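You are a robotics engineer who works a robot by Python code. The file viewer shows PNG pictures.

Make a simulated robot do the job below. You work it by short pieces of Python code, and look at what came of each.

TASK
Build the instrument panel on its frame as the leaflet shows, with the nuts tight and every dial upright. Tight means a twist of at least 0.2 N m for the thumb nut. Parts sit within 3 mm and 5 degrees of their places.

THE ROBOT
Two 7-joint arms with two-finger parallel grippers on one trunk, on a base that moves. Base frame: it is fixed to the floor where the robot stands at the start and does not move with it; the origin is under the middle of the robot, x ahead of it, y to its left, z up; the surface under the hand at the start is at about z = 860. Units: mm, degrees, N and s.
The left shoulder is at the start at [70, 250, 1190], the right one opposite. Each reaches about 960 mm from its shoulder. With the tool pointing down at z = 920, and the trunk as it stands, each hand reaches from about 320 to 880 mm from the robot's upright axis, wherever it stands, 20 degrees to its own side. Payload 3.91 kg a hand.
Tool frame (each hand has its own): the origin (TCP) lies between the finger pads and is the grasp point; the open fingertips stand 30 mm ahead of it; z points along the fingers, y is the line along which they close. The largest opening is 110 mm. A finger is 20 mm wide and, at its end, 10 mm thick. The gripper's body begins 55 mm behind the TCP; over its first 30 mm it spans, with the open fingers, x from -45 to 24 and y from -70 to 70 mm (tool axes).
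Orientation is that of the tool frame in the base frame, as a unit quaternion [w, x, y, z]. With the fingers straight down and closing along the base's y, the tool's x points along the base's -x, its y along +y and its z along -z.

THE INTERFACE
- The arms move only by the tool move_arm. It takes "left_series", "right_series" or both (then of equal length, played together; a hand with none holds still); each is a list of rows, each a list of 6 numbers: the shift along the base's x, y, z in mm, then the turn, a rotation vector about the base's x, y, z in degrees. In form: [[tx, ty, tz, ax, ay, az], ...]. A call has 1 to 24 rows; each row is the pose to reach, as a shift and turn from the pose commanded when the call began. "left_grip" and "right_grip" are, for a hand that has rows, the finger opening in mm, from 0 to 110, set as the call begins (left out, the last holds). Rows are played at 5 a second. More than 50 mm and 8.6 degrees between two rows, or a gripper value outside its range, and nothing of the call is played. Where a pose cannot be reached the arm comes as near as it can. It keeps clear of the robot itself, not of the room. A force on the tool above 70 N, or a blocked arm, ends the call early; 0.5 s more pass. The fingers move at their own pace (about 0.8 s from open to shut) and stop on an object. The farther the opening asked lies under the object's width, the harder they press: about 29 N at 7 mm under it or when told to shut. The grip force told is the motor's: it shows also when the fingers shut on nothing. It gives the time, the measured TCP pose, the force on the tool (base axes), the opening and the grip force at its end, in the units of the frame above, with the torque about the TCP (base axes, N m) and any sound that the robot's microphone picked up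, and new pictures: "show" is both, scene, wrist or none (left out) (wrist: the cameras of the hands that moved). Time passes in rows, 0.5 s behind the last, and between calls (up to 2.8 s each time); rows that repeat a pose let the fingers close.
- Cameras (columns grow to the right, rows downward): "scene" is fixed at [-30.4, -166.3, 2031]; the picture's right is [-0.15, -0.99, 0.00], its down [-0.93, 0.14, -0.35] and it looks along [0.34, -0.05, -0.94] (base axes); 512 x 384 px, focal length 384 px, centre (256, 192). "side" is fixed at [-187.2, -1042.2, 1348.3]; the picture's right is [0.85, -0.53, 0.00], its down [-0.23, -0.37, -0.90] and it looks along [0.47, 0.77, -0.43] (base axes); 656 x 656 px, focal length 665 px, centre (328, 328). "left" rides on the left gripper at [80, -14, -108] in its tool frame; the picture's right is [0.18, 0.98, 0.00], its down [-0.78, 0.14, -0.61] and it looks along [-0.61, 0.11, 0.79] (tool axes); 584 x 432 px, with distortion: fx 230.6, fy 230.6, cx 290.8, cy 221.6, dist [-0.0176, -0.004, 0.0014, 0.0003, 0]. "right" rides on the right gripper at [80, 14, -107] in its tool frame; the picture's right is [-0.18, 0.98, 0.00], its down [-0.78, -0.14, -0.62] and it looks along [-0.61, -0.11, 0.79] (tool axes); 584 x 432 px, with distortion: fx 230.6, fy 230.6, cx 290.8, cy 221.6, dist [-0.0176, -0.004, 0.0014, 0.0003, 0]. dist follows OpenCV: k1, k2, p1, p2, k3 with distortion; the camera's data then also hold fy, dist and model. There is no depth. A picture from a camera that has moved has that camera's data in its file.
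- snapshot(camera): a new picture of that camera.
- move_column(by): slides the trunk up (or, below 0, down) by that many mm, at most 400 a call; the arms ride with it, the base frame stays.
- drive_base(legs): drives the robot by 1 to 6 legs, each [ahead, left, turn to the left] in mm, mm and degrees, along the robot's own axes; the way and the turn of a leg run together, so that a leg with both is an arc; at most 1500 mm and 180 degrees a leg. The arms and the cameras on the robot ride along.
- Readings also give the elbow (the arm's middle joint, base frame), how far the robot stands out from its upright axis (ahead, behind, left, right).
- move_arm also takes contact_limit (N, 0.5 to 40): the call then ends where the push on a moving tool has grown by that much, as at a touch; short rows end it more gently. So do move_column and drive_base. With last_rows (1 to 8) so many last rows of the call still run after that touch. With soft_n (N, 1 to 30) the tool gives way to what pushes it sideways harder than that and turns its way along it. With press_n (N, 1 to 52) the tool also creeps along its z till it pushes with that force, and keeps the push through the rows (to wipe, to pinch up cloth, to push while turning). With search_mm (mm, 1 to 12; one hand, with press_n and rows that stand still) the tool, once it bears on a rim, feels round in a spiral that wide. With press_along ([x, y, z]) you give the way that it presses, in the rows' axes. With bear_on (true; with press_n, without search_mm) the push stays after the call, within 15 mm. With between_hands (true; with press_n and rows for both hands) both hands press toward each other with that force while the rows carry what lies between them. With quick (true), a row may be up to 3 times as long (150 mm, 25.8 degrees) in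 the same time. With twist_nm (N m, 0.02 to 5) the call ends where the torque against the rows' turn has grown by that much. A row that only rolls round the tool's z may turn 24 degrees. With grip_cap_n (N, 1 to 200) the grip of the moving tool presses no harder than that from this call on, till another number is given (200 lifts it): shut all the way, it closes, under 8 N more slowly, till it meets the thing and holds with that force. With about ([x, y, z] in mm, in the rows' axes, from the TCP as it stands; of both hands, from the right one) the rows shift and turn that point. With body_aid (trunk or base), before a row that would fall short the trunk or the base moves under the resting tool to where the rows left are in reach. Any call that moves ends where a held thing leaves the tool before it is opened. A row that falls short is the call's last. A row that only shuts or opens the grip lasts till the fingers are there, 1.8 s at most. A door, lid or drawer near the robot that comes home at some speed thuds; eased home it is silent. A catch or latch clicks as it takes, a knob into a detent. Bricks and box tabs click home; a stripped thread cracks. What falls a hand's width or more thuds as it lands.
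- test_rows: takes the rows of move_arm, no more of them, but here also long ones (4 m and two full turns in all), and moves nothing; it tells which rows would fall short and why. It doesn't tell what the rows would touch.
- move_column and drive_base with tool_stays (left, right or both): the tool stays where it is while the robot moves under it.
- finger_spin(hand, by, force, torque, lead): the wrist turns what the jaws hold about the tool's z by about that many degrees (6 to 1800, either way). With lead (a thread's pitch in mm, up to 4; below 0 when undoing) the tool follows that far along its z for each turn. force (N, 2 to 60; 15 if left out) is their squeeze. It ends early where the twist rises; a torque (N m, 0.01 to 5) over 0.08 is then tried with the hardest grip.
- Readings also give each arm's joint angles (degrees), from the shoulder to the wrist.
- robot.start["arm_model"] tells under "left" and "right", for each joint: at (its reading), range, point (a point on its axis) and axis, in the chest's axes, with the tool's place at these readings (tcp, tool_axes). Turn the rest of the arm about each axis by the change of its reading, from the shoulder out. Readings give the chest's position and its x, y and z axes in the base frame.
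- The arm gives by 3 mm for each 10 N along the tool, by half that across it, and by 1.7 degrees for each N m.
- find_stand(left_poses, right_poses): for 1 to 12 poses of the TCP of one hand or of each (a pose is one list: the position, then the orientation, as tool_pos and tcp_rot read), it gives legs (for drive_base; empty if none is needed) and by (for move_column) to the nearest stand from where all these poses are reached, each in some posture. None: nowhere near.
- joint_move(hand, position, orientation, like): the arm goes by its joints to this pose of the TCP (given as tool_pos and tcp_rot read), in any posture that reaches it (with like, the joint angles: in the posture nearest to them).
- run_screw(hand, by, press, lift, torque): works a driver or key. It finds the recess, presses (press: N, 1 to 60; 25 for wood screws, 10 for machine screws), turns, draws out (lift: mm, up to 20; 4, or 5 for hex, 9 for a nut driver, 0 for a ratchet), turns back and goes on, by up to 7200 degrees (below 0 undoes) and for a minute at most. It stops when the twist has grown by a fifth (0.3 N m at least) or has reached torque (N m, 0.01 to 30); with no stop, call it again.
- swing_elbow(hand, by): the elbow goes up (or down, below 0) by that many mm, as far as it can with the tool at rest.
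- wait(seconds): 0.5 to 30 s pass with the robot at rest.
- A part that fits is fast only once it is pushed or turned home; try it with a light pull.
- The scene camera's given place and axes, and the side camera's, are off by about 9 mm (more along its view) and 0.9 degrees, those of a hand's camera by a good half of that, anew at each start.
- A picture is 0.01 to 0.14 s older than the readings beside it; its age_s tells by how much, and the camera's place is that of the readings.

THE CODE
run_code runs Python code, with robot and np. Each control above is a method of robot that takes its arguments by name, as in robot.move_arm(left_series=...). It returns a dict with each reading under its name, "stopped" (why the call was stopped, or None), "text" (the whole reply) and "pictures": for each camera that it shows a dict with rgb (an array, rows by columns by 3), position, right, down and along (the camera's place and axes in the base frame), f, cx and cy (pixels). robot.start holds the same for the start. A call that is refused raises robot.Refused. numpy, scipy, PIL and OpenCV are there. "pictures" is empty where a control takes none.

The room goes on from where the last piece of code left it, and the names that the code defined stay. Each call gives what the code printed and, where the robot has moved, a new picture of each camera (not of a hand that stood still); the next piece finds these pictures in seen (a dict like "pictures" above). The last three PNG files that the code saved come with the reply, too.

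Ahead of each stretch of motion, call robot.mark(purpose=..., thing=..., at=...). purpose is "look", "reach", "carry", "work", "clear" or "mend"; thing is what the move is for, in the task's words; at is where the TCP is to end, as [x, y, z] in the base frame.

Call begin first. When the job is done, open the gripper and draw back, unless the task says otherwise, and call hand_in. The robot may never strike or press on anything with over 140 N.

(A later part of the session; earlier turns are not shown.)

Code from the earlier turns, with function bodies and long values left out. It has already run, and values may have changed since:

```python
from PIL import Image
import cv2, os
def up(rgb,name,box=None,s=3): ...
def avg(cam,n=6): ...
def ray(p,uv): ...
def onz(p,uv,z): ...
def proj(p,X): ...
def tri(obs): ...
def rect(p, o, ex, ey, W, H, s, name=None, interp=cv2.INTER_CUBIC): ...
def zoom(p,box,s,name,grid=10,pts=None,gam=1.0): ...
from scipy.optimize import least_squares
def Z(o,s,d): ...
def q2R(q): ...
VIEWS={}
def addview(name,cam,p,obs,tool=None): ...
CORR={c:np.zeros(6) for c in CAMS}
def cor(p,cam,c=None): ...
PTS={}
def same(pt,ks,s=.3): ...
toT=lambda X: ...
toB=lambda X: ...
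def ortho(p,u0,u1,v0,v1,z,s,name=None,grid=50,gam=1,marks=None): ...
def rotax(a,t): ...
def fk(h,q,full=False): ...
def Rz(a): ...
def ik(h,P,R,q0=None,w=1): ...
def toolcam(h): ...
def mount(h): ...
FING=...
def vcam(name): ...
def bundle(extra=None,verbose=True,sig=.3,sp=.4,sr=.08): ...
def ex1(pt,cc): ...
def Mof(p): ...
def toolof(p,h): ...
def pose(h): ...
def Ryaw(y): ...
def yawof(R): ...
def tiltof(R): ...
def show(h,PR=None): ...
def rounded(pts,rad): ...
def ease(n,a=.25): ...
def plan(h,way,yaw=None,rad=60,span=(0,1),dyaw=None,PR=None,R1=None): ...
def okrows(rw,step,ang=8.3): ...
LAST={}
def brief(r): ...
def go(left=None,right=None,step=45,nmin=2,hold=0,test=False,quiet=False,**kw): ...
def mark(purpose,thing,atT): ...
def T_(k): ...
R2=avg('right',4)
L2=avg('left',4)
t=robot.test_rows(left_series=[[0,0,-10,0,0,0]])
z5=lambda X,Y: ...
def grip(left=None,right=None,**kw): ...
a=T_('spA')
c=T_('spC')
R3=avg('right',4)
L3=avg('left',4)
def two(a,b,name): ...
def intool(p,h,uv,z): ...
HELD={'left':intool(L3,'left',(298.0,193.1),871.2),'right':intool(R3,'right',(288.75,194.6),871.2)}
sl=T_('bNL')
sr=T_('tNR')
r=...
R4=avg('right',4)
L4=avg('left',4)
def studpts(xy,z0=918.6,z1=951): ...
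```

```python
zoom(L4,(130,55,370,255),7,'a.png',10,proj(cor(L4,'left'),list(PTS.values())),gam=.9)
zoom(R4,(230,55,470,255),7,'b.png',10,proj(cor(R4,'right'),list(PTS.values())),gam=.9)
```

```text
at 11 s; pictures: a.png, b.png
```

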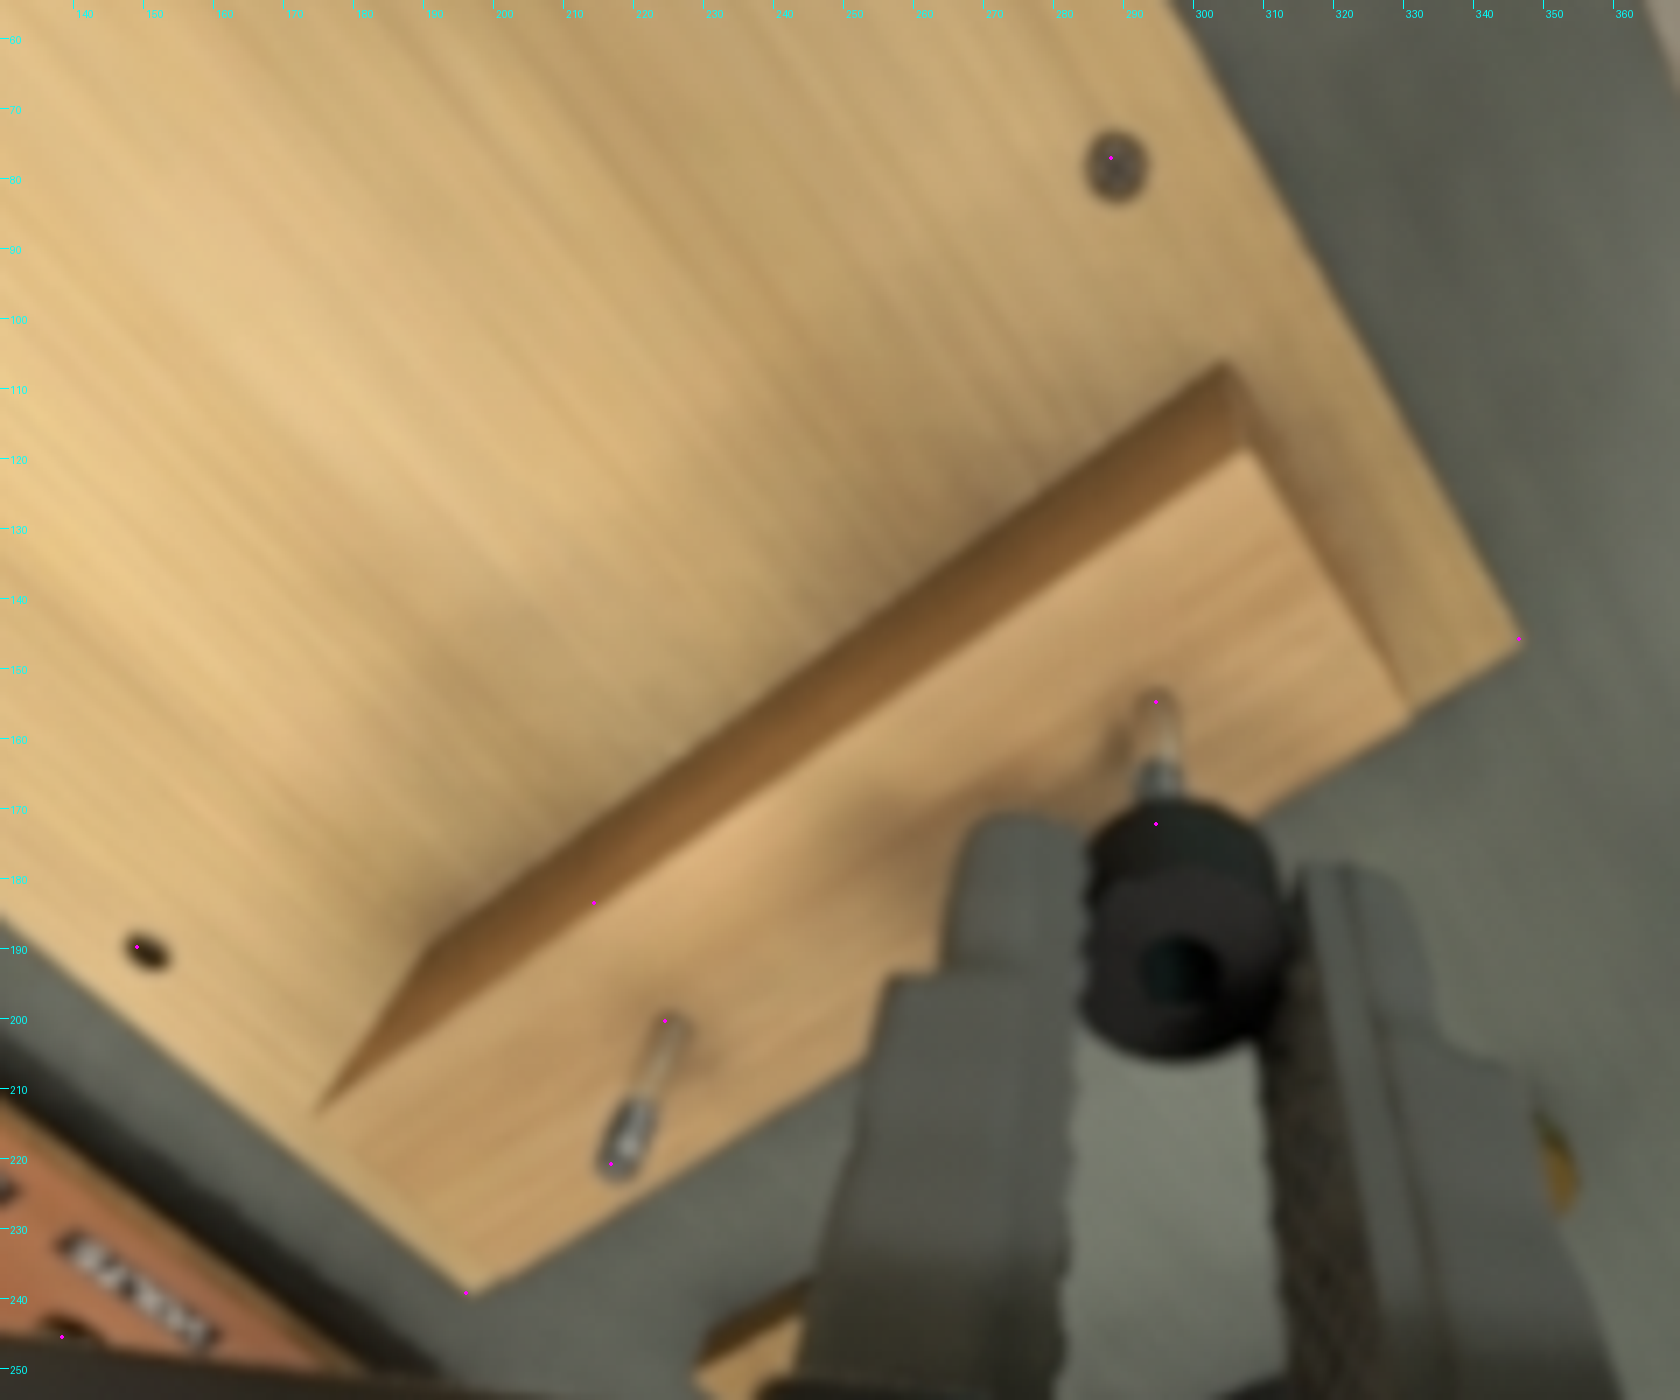

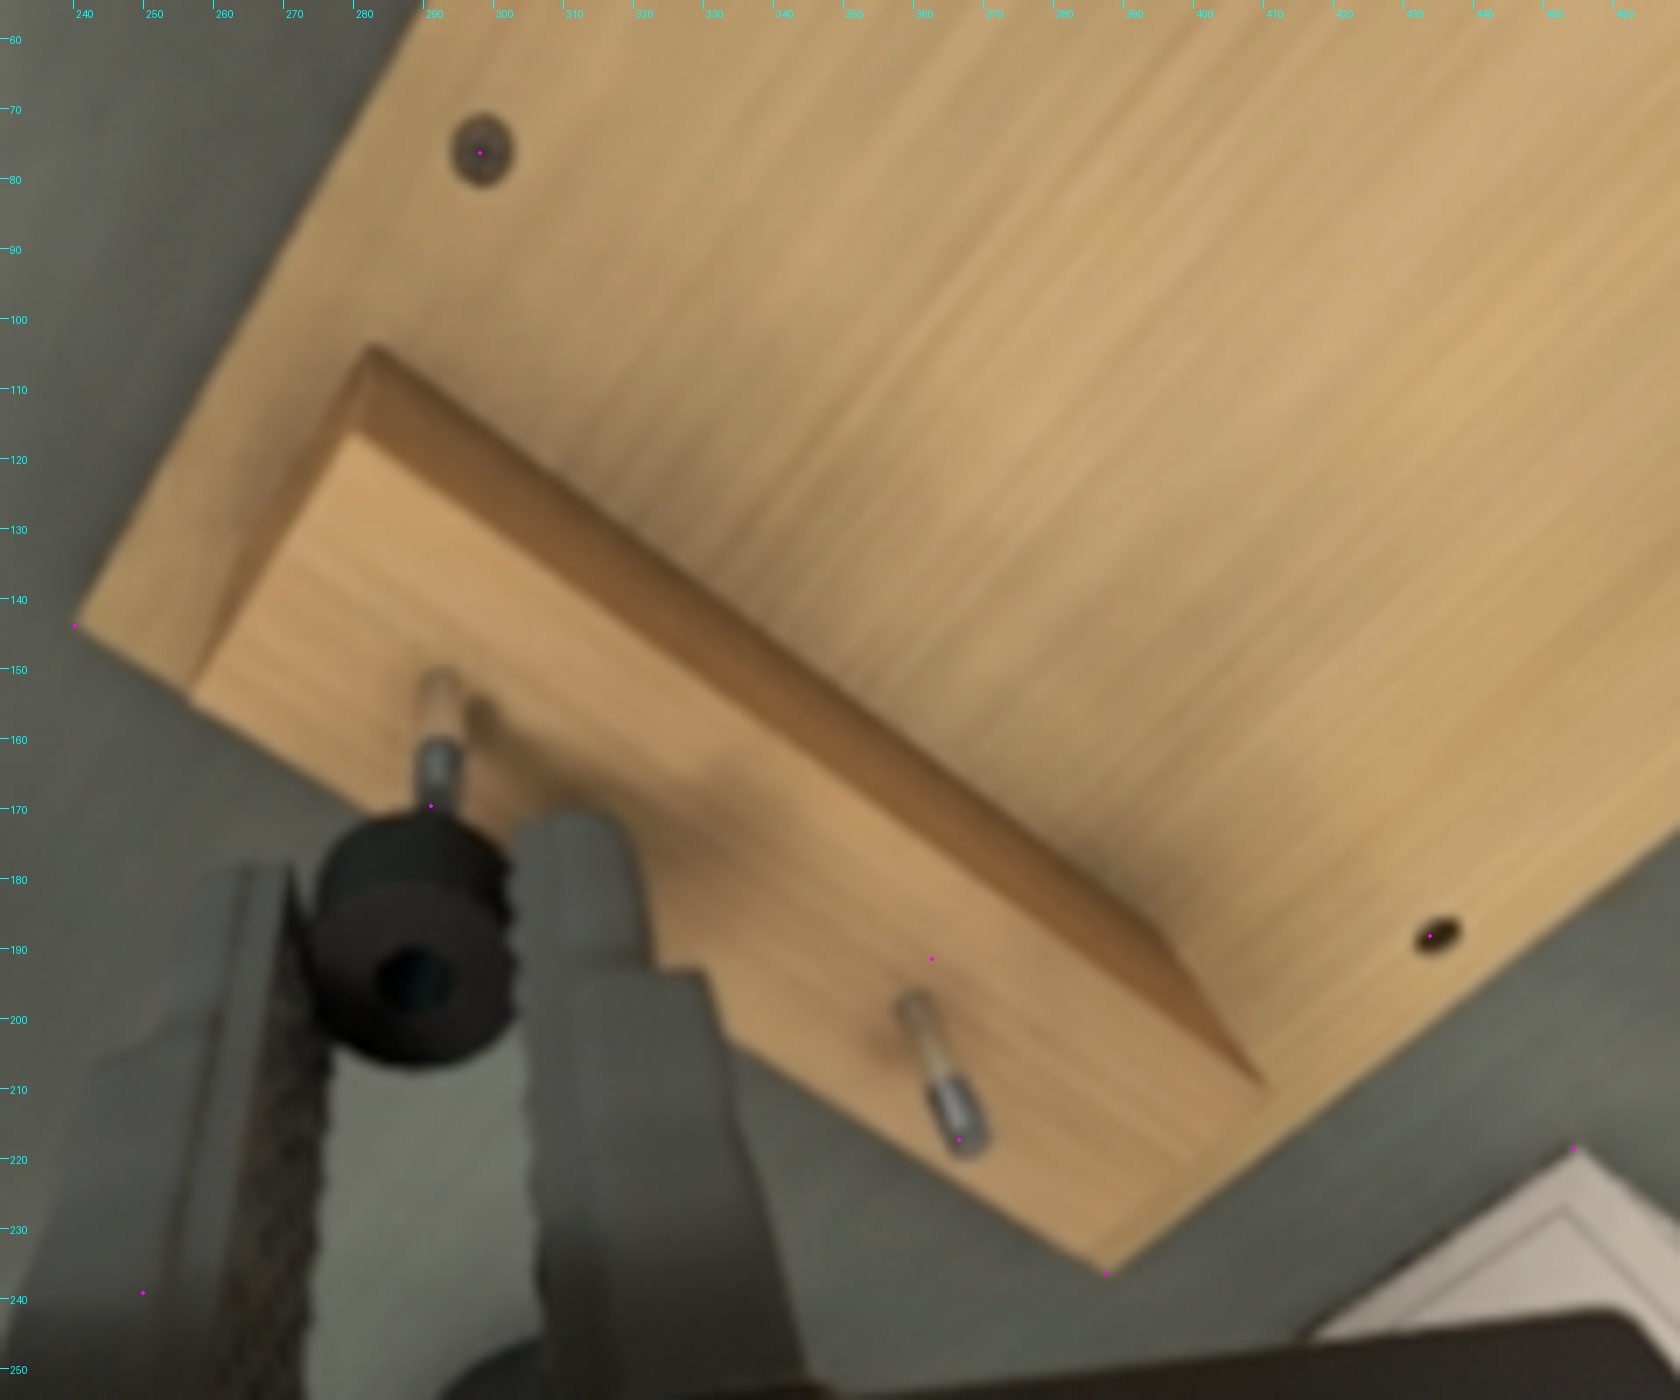

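```python
addview('L4','left',L4,Z((130,55),7,dict(fNL=(1116,167),fFL=(147,952),cNL=(1526,645),cFL=(472,1300),bNL=(1159,710),bFL=(671,1031),tFL=(618,1161))))
addview('R4','right',R4,Z((230,55),7,dict(fNR=(483,150),fFR=(1437,935),cNR=(73,622),cFR=(1108,1274),bNR=(442,688),bFR=(914,1007),tFR=(967,1137),lfBL=(1578,1145))))
def ex2(pt,cc):
    r=ex1(pt,cc)+same(pt,['bNL','bFL','bNR','bFR'],.2)
    for k in('NL','FL','NR','FR'):
        r+=list((pt['t'+k]-pt['b'+k])[:2]/.15)
    # studs form a rectangle, square to the frame's holes and centred between them
    e=pt['fNL']+pt['fFL']-pt['fNR']-pt['fFR']; e=e[:2]/np.linalg.norm(e[:2]); g=np.array([e[1],-e[0]])
    b={k:pt['b'+k][:2] for k in('NL','FL','NR','FR')}; c=(pt['fNL']+pt['fFL']+pt['fNR']+pt['fFR'])[:2]/4
    r+=[(b['NL']-b['NR'])@g/.1,(b['FL']-b['FR'])@g/.1,(b['NL']-b['FL'])@e/.1,(b['NR']-b['FR'])@e/.1,((b['NL']+b['NR'])/2-c)@e/.1]
    return r
n=bundle(ex2)
for k in sorted(n):
    if k[0] in 'bftpc': print(k,T_(k).round(2).tolist())
def heldpos(h,PR=None,dz=0):
    P,R=PR or pose(h); return toT(P+R@(HELD[h]+[0,0,dz]))
HELD={'left':intool(L3,'left',(298.0,193.1),PTS['spA'][2]),'right':intool(R3,'right',(288.75,194.6),PTS['spA'][2])}
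print(HELD,heldpos('left',dz=12),heldpos('right',dz=12))
```

```text
S0 rms 0.18 {} 0
C0 rms 0.16 {} 0
R0 rms 0.14 {} [0.0, 0.26, -0.23, -0.04, 0.02, 0.1]
L0 rms 0.11 {} [-0.06, -0.06, -0.04, 0.02, -0.0, -0.02]
R1 rms 0.16 {} [0.29, -0.03, 0.01, 0.01, -0.04, -0.08]
L1 rms 0.13 {} [0.52, -0.07, 0.13, -0.01, 0.06, 0.03]
R2 rms 0.03 {} [-0.02, -0.12, -0.01, 0.02, -0.0, -0.02]
L2 rms 0.10 {} [-0.08, 0.01, 0.05, 0.0, 0.0, -0.01]
L4 rms 0.17 {} [-0.3, -0.12, -0.2, 0.05, -0.07, -0.0]
R4 rms 0.14 {} [-0.33, 0.06, 0.21, -0.02, -0.02, 0.01]
left fingers [[0.1, -0.6], [0.2, 1.6], [0.2, -0.4], [-0.0, 1.5], [1.4, -0.5], [-1.0, -0.7], [-1.0, 0.8]]
right fingers [[0.4, -0.6], [-0.8, 0.0], [0.1, -0.7], [-0.2, 0.6], [-1.3, 0.3], [0.9, -0.7], [0.9, 1.2]]
scene [5.38, -5.44, -6.85, -0.44, -0.25, -0.44]
side [-0.3, 6.98, -3.72, 0.29, 0.02, 0.32]
left [-3.36, 1.02, 12.99, 0.33, -0.27, 0.14]
right [2.18, 0.32, 8.15, -0.36, -0.56, -0.06]
bFL [351.76, 141.96, 919.32]
bFR [350.49, -268.92, 919.32]
bNL [271.76, 142.24, 919.34]
bNR [270.49, -268.68, 919.32]
cFL [461.88, 181.26, 868.69]
cFR [460.65, -308.95, 868.71]
cNL [232.22, 182.24, 868.61]
cNR [230.35, -308.56, 868.58]
fFL [446.46, 96.1, 868.7]
fFR [445.79, -223.95, 868.71]
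fNL [246.76, 97.54, 868.8]
fNR [245.44, -223.56, 868.8]
pFL [596.6, 239.95, 877.83]
pFR [595.03, -169.56, 877.83]
pNL [516.82, 240.65, 877.9]
pNR [515.49, -169.2, 877.77]
tFL [351.71, 141.94, 949.34]
tFR [350.45, -268.88, 949.53]
tNL [271.79, 142.26, 949.87]
tNR [270.5, -268.73, 949.92]
{'left': array([ 1.1,  0.2, 22.8]), 'right': array([ 0.2, -0.5, 21.7])} [269.3 141.4 972.4] [ 269.  -269.2  975.2]
at 11 s; pictures: none, as the robot has not moved
```

```python
def lin(d,rv=(0,0,0),prof=None):
    # small relative move in bench axes; sideways part done first
    d=np.array(d,float)
    def rows(n):
        out=[]
        for e in ease(n):
            g=min(1,e/prof) if prof else e
            out.append([float(x) for x in list(toB([d[0]*g,d[1]*g,d[2]*e]))+list(toB(rv)*g)])
        return out
    return rows
def toward(h,xy,zb,dz=12,prof=.6):
    c=heldpos(h,dz=dz); d=[xy[0]-c[0],xy[1]-c[1],zb-c[2]]; print(h,'held at',c.round(2).tolist(),'move',np.round(d,2).tolist()); return lin(d,prof=prof)
r=go(toward('left',T_('bNL'),954.5),toward('right',T_('bNR'),954.5),step=9)
print(heldpos('left',dz=12)-T_('bNL'),heldpos('right',dz=12)-T_('bNR'))
R5=avg('right',3);L5=avg('left',3)
def cyl(xy,z,r,n=16): return [toB([xy[0]+r*np.cos(t),xy[1]+r*np.sin(t),z]) for t in np.arange(n)*2*np.pi/n]
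two(zoom(L5,(260,140,330,215),12,None,10,proj(cor(L5,'left'),cyl(T_('bNL'),919.3,2.5)),gam=.8),zoom(R5,(255,140,325,215),12,None,10,proj(cor(R5,'right'),cyl(T_('bNR'),919.3,2.5)),gam=.8),'a.png')
```

```text
left held at [269.29, 141.36, 972.43] move [2.46, 0.88, -17.93]
right held at [268.98, -269.22, 975.23] move [1.5, 0.54, -20.73]
rows 3
t=12.3 stopped=None
 left T[272.1 143.6 989.9] yaw 45.1 F(T)[0.7 0.2 0. ] M(T)[0.02, -0.0, 0.01] w 17.7 g 29.9 q[92, 53, -94, 134, -90, 88, -54]
 right T[ 270.2 -269.5  987.7] yaw -45.0 F(T)[-1.2  0.  -0.5] M(T)[-0.0, -0.02, 0.03] w 19.1 g 29.2 q[86, 57, -87, 135, -92, 91, -57]
 left joints allow a turn about the tool's z of: [110.0, -220.0]
 right joints allow a turn about the tool's z of: [230.0, -110.0]
[-0.5  1.7 34.5] [-0.5  0.8 35.4]
at 12 s; pictures: scene, right, left, side, a.png
```

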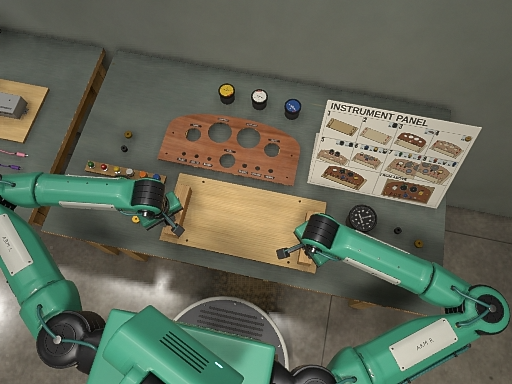

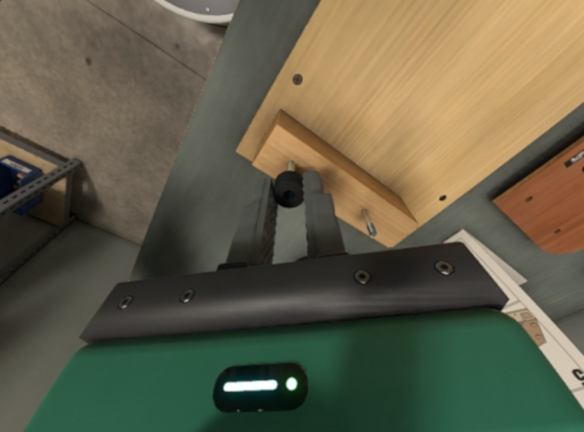

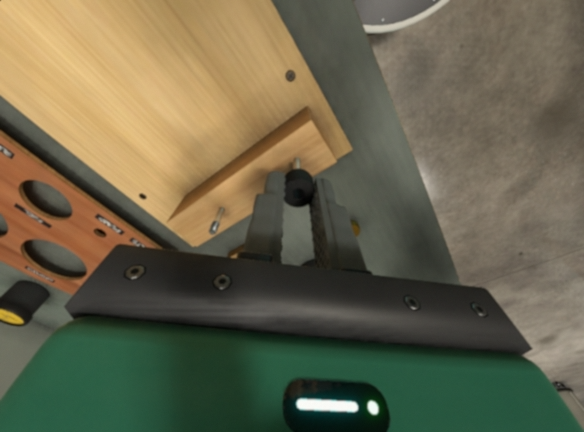

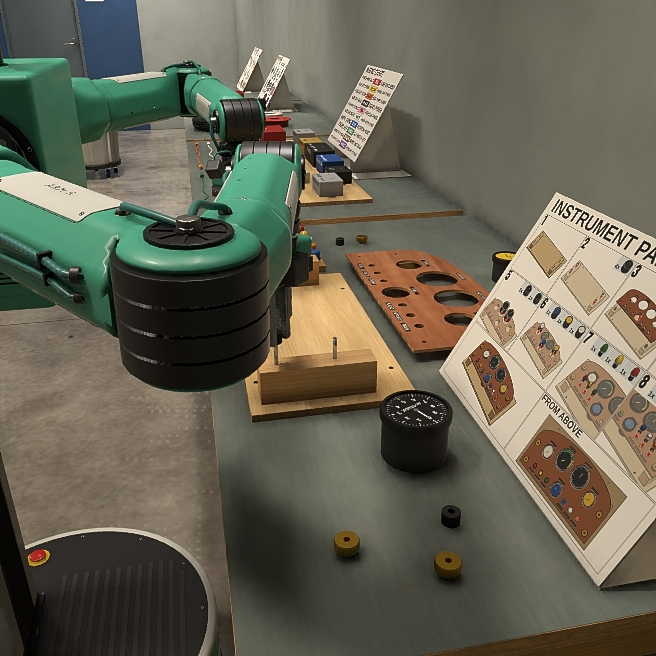

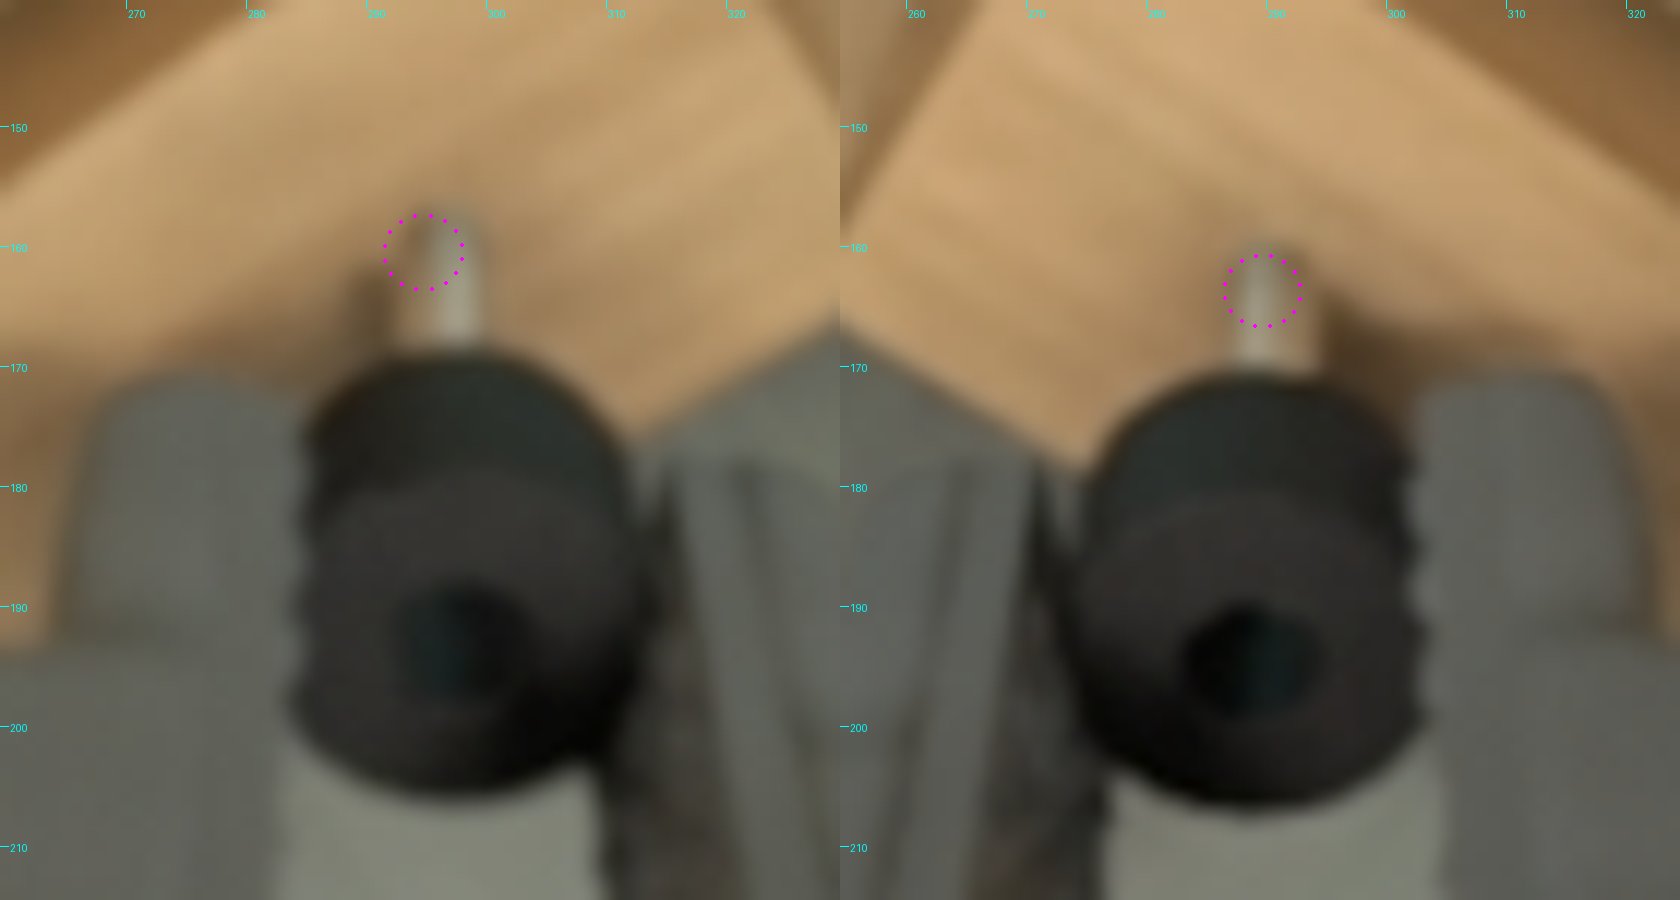

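```python
from scipy.ndimage import gaussian_filter, map_coordinates
def patch(p,XT,half,s=4):
    # level patch round bench point XT; rows run to -u, columns to -v
    return rect(p,toB([XT[0]+half,XT[1]+half,XT[2]]),toB([0,-1,0]),toB([-1,0,0]),2*half,2*half,s).astype(np.float32)
def match(ref,XTr,cur,XTc,half=7,srch=3.5,s=4):
    a=patch(ref,XTr,half,s); b=patch(cur,XTc,half+srch,s)
    m=cv2.matchTemplate(b,a,cv2.TM_CCOEFF_NORMED); _,mx,_,(x,y)=cv2.minMaxLoc(m)
    if not(0<x<m.shape[1]-1 and 0<y<m.shape[0]-1): return None,0
    dx=.5*(m[y,x-1]-m[y,x+1])/(m[y,x-1]-2*m[y,x]+m[y,x+1]); dy=.5*(m[y-1,x]-m[y+1,x])/(m[y-1,x]-2*m[y,x]+m[y+1,x])
    return np.array(XTc)+[-((y+dy)/s-srch),-((x+dx)/s-srch),0],mx
FEAT={}
def feat(k,view,uv=None,z=None):
    c=vcam(view); X=toT(onz(c,VIEWS[view]['obs'][k] if uv is None else uv,PTS[k][2] if z is None else z)[0]); FEAT[k]=(c,X)
for k in('fNL','fFL','cNL','cFL'): feat(k,'L4')
for k in('fNR','fFR','cNR','cFR'): feat(k,'R4')
for k,uv in Z((130,55),7,dict(oNLi=(1248,449),oNLo=(1412,715),oFLi=(316,1114))).items(): feat(k,'L4',uv,919.3)
for k,uv in Z((230,55),7,dict(oNRi=(352,431),oNRo=(190,700),oFRi=(1268,1088))).items(): feat(k,'R4',uv,919.3)
print({k:v[1].round(1).tolist() for k,v in FEAT.items()})
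def locate(p,h,keys=None,thr=.9,verbose=True,sp=.7,sr=.12):
    c=cor(p,h); X=[];U=[];ks=[]
    for k in (keys or FEAT):
        ref,XT=FEAT[k]; uv=proj(c,toB(XT))[0]
        if (toB(XT)-c['position'])@c['along']<30 or not(8<uv[0]<576 and 8<uv[1]<250): continue
        Y,mx=match(ref,XT,c,XT)
        if mx>thr: X.append(toB(XT));U.append(proj(c,toB(Y))[0]);ks.append(k)
    if not ks: print('no features'); return p
    f=lambda x:np.concatenate([(proj(cor(p,h,CORR[h]+x),X)-U).ravel()/.25,x/np.array([sp]*3+[sr]*3)])
    s=least_squares(f,np.zeros(6),loss='soft_l1',f_scale=1.5)
    if verbose: print(h,'located',s.x.round(2).tolist(),{k:e.round(1).tolist() for k,e in zip(ks,s.fun[:-6].reshape(-1,2)*.25)})
    return cor(p,h,s.x)
def look(h,n=3,**kw):
    p=locate(avg(h,n),h,**kw); return p,toolof(p,h)
pl5=locate(L5,'left');pr5=locate(R5,'right')
print(heldpos('left',toolof(pl5,'left'),12)-T_('bNL'),heldpos('right',toolof(pr5,'right'),12)-T_('bNR'))
```

```text
{'fNL': [246.8, 97.5, 868.8], 'fFL': [446.3, 96.2, 868.7], 'cNL': [232.2, 182.3, 868.6], 'cFL': [462.2, 181.6, 868.7], 'fNR': [245.4, -223.6, 868.8], 'fFR': [446.0, -224.0, 868.7], 'cNR': [230.0, -308.6, 868.6], 'cFR': [460.6, -309.1, 868.7], 'oNLi': [247.2, 123.6, 919.3], 'oNLo': [247.2, 160.3, 919.3], 'oFLi': [403.6, 122.8, 919.3], 'oNRi': [245.5, -249.9, 919.3], 'oNRo': [245.9, -287.5, 919.3], 'oFRi': [402.6, -249.5, 919.3]}
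left located [-1.03, 0.51, -0.13, 0.02, -0.09, 0.04] {'fNL': [-0.1, -0.0], 'fFL': [0.1, 0.1], 'cNL': [0.1, -0.1], 'cFL': [-0.3, -0.2], 'oNLi': [-0.1, -0.1], 'oNLo': [0.2, 0.4]}
right located [-0.43, 0.93, -0.38, -0.04, -0.05, -0.01] {'fNR': [-0.1, 0.1], 'fFR': [-0.6, -0.4], 'cNR': [0.3, -0.2], 'oNRi': [0.0, -0.1], 'oNRo': [-0.3, 0.1], 'oFRi': [1.2, 1.4]}
[ 0.7  1.2 34.9] [-0.6  0.  36.3]
at 12 s; pictures: none, as the robot has not moved
```

```python
r=go(lin([-.7,-1.2,-36],prof=.07),lin([.6,0,-37.4],prof=.07),step=3,contact_limit=7)
pl6,PL=look('left');pr6,PRr=look('right')
print(heldpos('left',PL,12)-T_('bNL'),heldpos('right',PRr,12)-T_('bNR'))
two(zoom(pl6,(240,140,345,250),8,None,10,gam=.7),zoom(pr6,(240,140,345,250),8,None,10,gam=.7),'a.png')
```

```text
rows 16
t=14.4 stopped=stopped in row 8 (right hand): the force on the tool changed by as much as was asked; the commanded pose now lies on the row's line, as far along as the tool got
 left T[274.2 143.6 975.8] yaw 45.1 F(T)[-3.1  0.1 -1.8] M(T)[0.01, 0.1, -0.05] w 17.7 g 28.5 q[91, 53, -96, 134, -93, 86, -53]
 right T[ 270.8 -270.1  975.2] yaw -45.0 F(T)[-2.2  0.8 -1.7] M(T)[0.02, 0.03, 0.01] w 19.1 g 29.3 q[85, 57, -89, 134, -94, 90, -58]
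 left joints allow a turn about the tool's z of: [110.0, -220.0]
 right joints allow a turn about the tool's z of: [230.0, -110.0]
 stopped in row 8 (right hand): the force on the tool changed by as much as was asked; the commanded pose now lies on the row's line, as far along as the tool got
left located [-0.12, -0.66, 0.62, 0.08, -0.03, 0.04] {'fNL': [-0.1, 0.0], 'fFL': [0.1, -0.1], 'cNL': [-0.2, -0.0], 'oNLi': [0.1, 0.0]}
right located [0.35, 0.27, 0.23, 0.01, -0.01, -0.07] {'fNR': [0.0, -0.1], 'fFR': [-0.0, -0.1], 'cNR': [-0.1, 0.1], 'oNRi': [0.1, 0.1]}
[ 1.2  0.3 21.1] [ 0.9 -0.6 21.6]
at 14 s; pictures: scene, right, left, side, a.png
```

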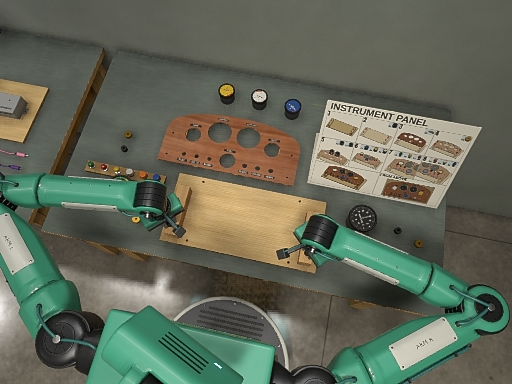

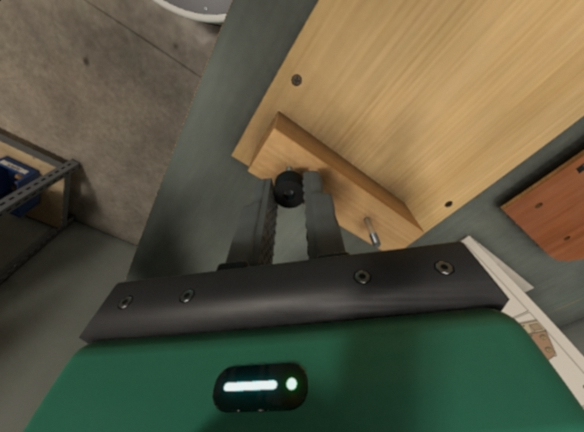

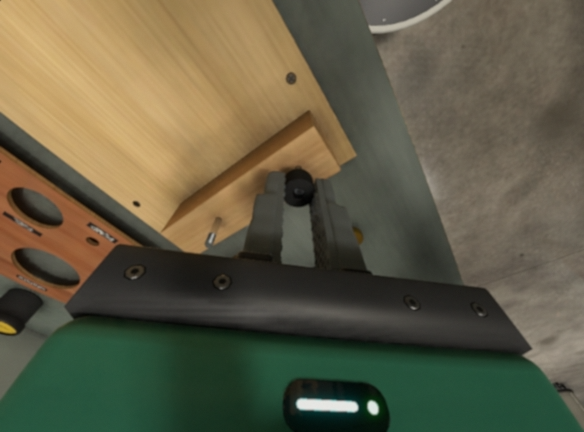

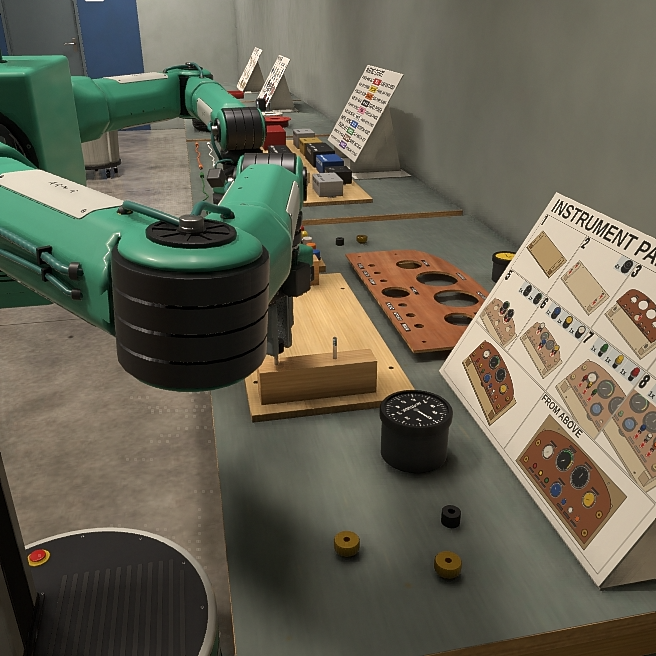

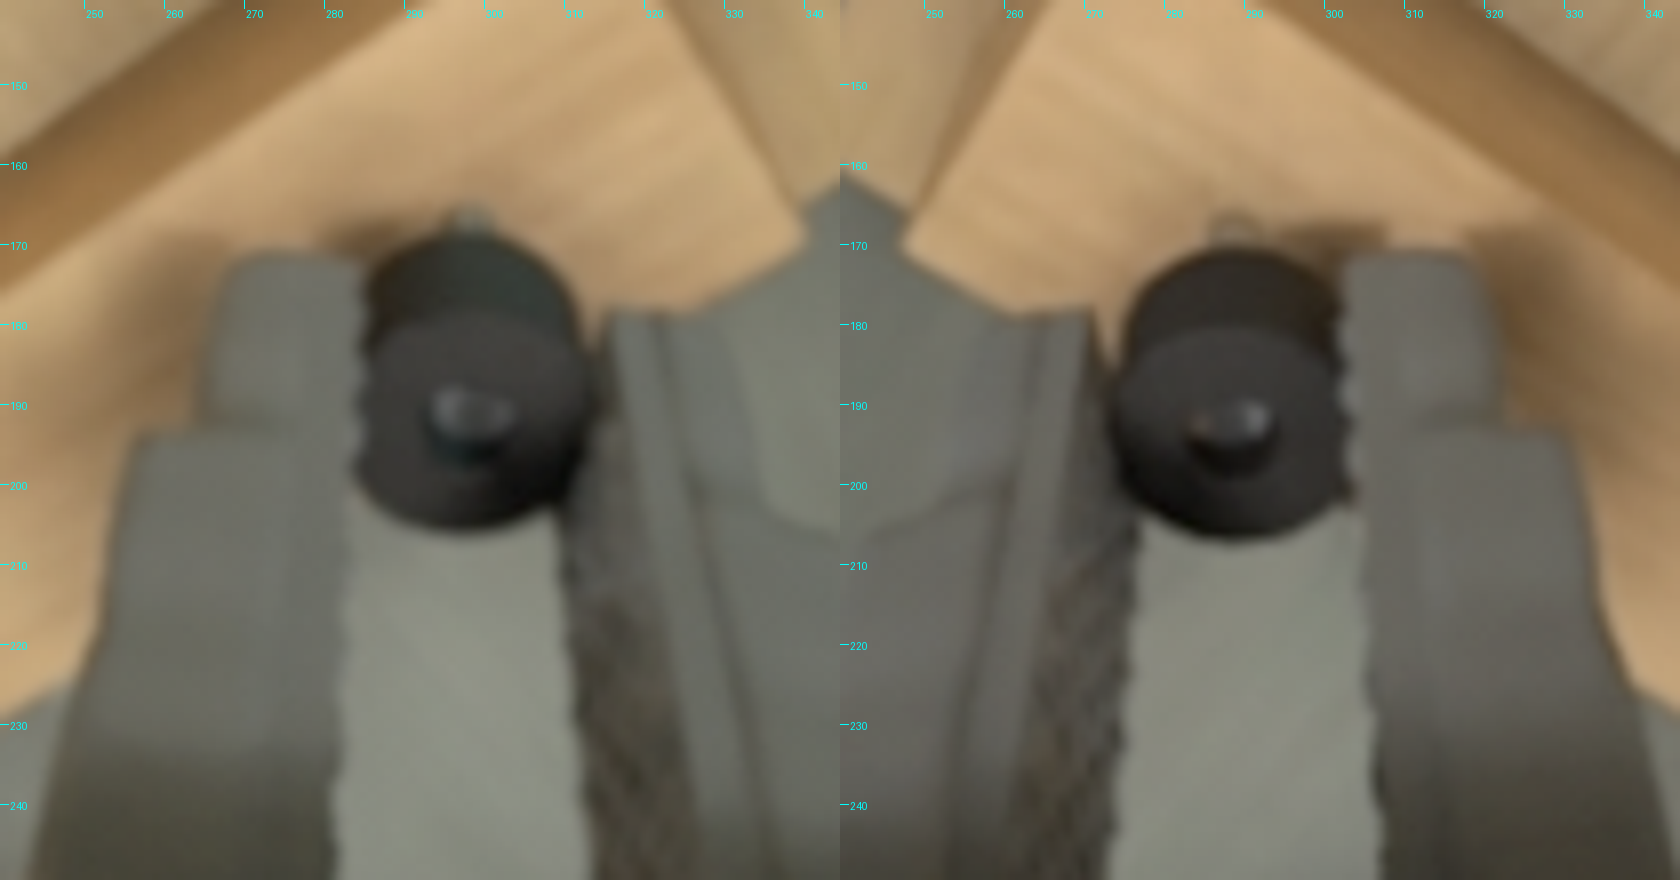

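```python
r=go(lin([-1.2,-.2,-21.6],prof=.15),lin([-1.0,.5,-22.1],prof=.15),step=4,contact_limit=12)
pl6,PL=look('left');pr6,PRr=look('right')
print(heldpos('left',PL,12)-T_('bNL'),heldpos('right',PRr,12)-T_('bNR'))
show('left',PL);show('right',PRr)
two(zoom(pl6,(240,140,345,250),8,None,10,gam=.7),zoom(pr6,(240,140,345,250),8,None,10,gam=.7),'a.png')
```

```text
rows 7
t=16.1 stopped=None
 left T[271.9 142.7 956.4] yaw 45.1 F(T)[0.  0.8 4.2] M(T)[0.02, 0.04, -0.03] w 17.7 g 28.9 q[89, 52, -97, 134, -96, 85, -53]
 right T[ 269.6 -268.2  954.8] yaw -45.0 F(T)[ 1.  -1.3  6.8] M(T)[0.01, -0.01, 0.02] w 19.1 g 28.9 q[83, 57, -91, 134, -98, 88, -58]
 left joints allow a turn about the tool's z of: [120.0, -220.0]
 right joints allow a turn about the tool's z of: [230.0, -110.0]
left located [0.42, 0.56, 0.39, 0.08, 0.06, 0.02] {'fNL': [-0.1, -0.2], 'fFL': [0.1, -0.1], 'cNL': [-0.0, -0.1], 'oNLi': [0.1, 0.4]}
right located [0.24, 1.09, -0.45, 0.03, -0.06, -0.08] {'fNR': [-0.1, -0.3], 'fFR': [0.0, -0.0], 'cNR': [-0.2, 0.0], 'oNRi': [0.3, 0.3]}
[ 0.1 -0.3  1.4] [ 0.3 -0.   1.5]
left T [272.82, 142.47, 955.57] yaw 45.07 tilt [-0.0, 0.12]
right T [271.34, -268.45, 954.51] yaw -44.93 tilt [0.01, -0.06]
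at 16 s; pictures: scene, right, left, side, a.png
```

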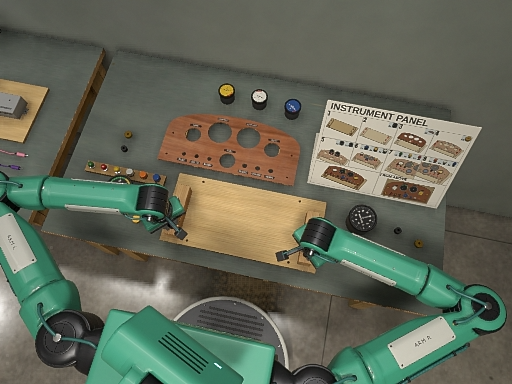

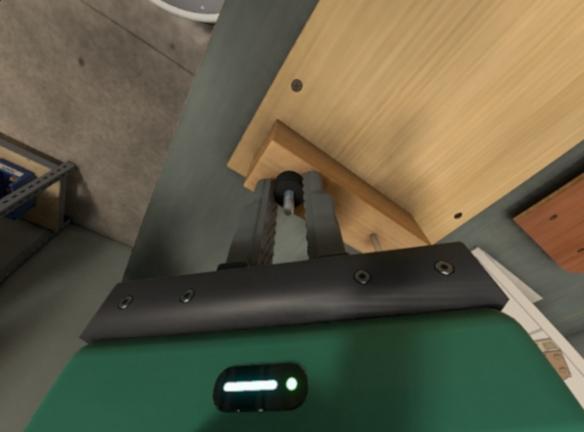

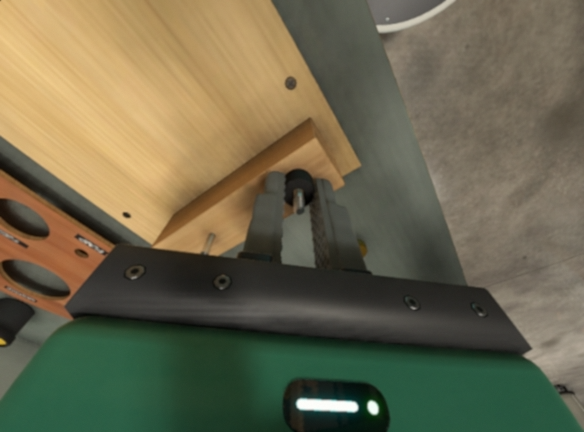

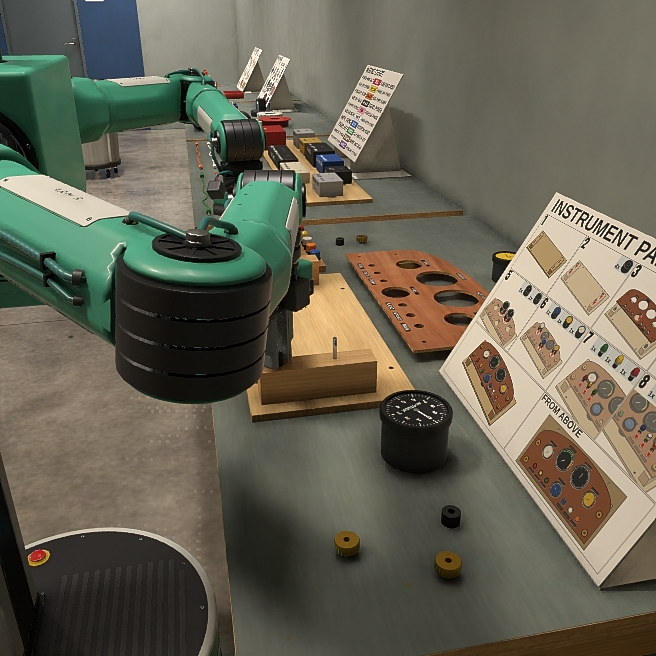

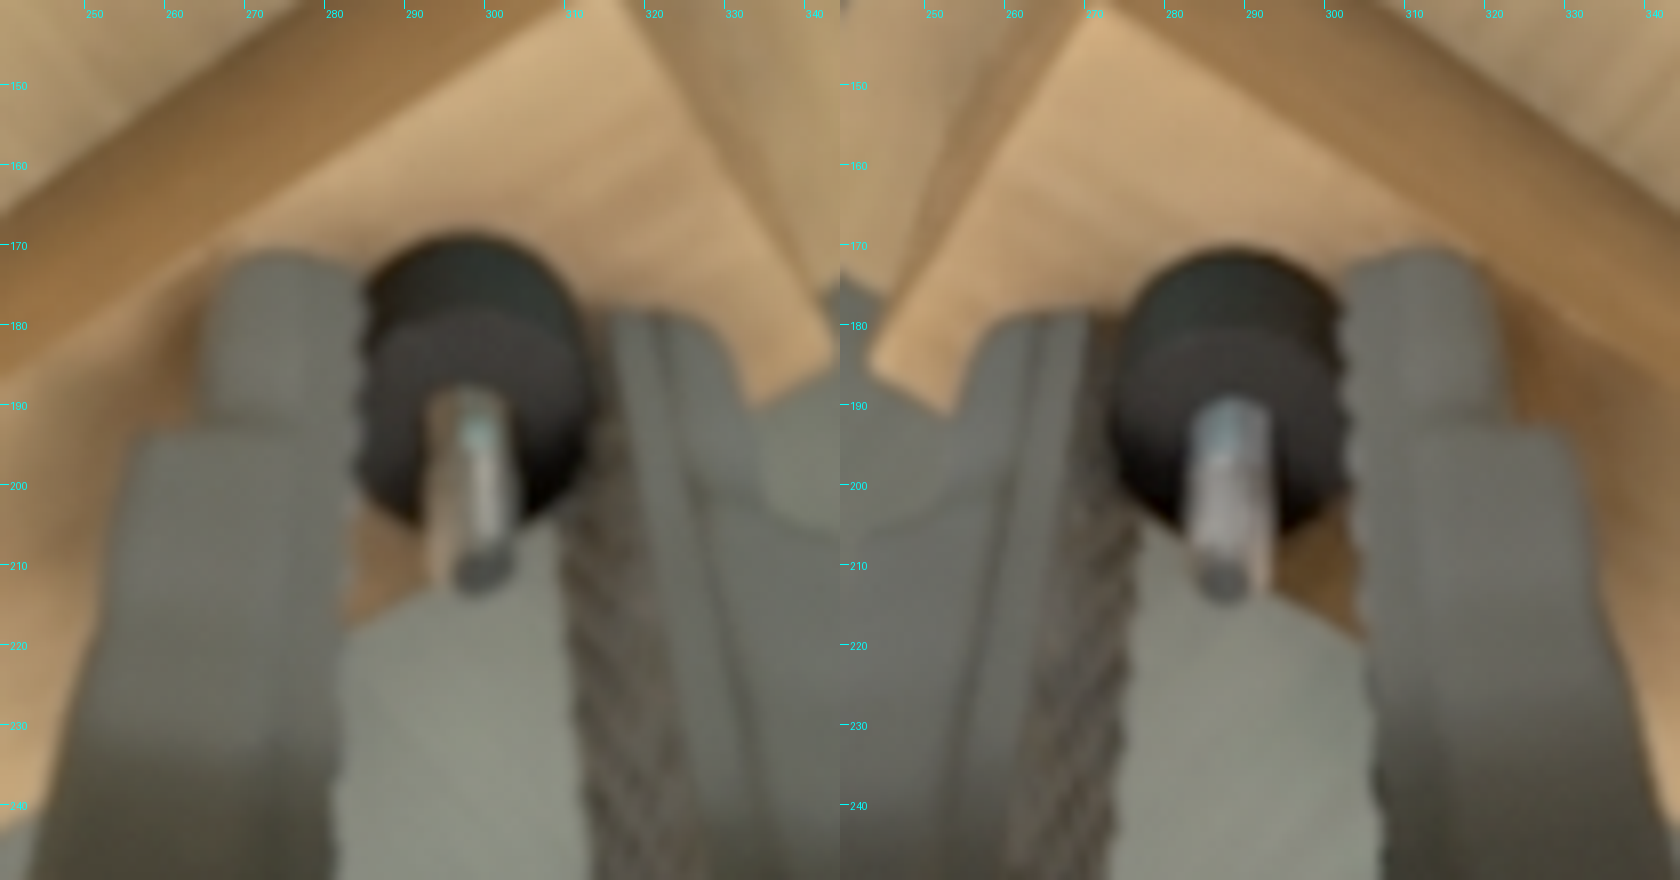

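```python
def lead(p,k):
    return lambda n: [[0.]*6]*k+p(max(1,n-k))
b=T_('spB');d=T_('spD')
mark('reach','spacers',[b[0],b[1],893])
r=go(lead(plan('left',[[272.8,142.5,1020],[b[0]-15,b[1]-15,1000],[b[0],b[1],920]],yaw=45,rad=[30,70],PR=PL),2),
     lead(plan('right',[[271.3,-268.5,1020],[d[0]-10,d[1]+15,1000],[d[0],d[1],920]],yaw=-45,rad=[30,70],PR=PRr),2),nmin=6,left_grip=36,right_grip=36)
REFSP={'left':(vcam('L2'),T_('spA')),'right':(vcam('R2'),T_('spC'))}
def findsp(h,XT):
    p=avg(h,3); c=cor(p,h); Y,mx=match(*REFSP[h],c,XT,half=7,srch=10); P,R=toolof(p,h)
    print(h,'found',Y,round(mx,2),'tool',toT(P),'yaw %.1f'%yawof(R)); return p,Y,(P,R)
pL,YL,PL=findsp('left',b); pR,YR,PRr=findsp('right',d)
two(zoom(pL,(240,120,345,230),8,None,10,proj(cor(pL,'left'),toB(YL)),gam=.7),zoom(pR,(240,120,345,230),8,None,10,proj(cor(pR,'right'),toB(YR)),gam=.7),'a.png')
```

```text
rows 14
t=20.2 stopped=None
 left T[506.3 390.9 920.2] yaw 45.1 F(T)[-0.1 -0.4 -0.3] M(T)[0.01, 0.0, -0.03] w 35.5 g 0.0 q[83, 58, -93, 83, -93, 80, -110]
 right T[ 414.2 -542.6  916.7] yaw -45.0 F(T)[-0.1 -0.4 -0.8] M(T)[0.0, -0.01, 0.01] w 35.9 g 0.0 q[77, 72, -87, 97, -95, 81, -110]
 left joints allow a turn about the tool's z of: [60.0, -280.0]
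 right joints allow a turn about the tool's z of: [280.0, -60.0]
left found [508.2 390.  871.7] 0.94 tool [505.1 390.1 919.7] yaw 45.1
right found [ 413.4 -540.8  871.7] 0.95 tool [ 413.1 -542.6  916. ] yaw -45.0
at 20 s; pictures: scene, right, left, side, a.png
```

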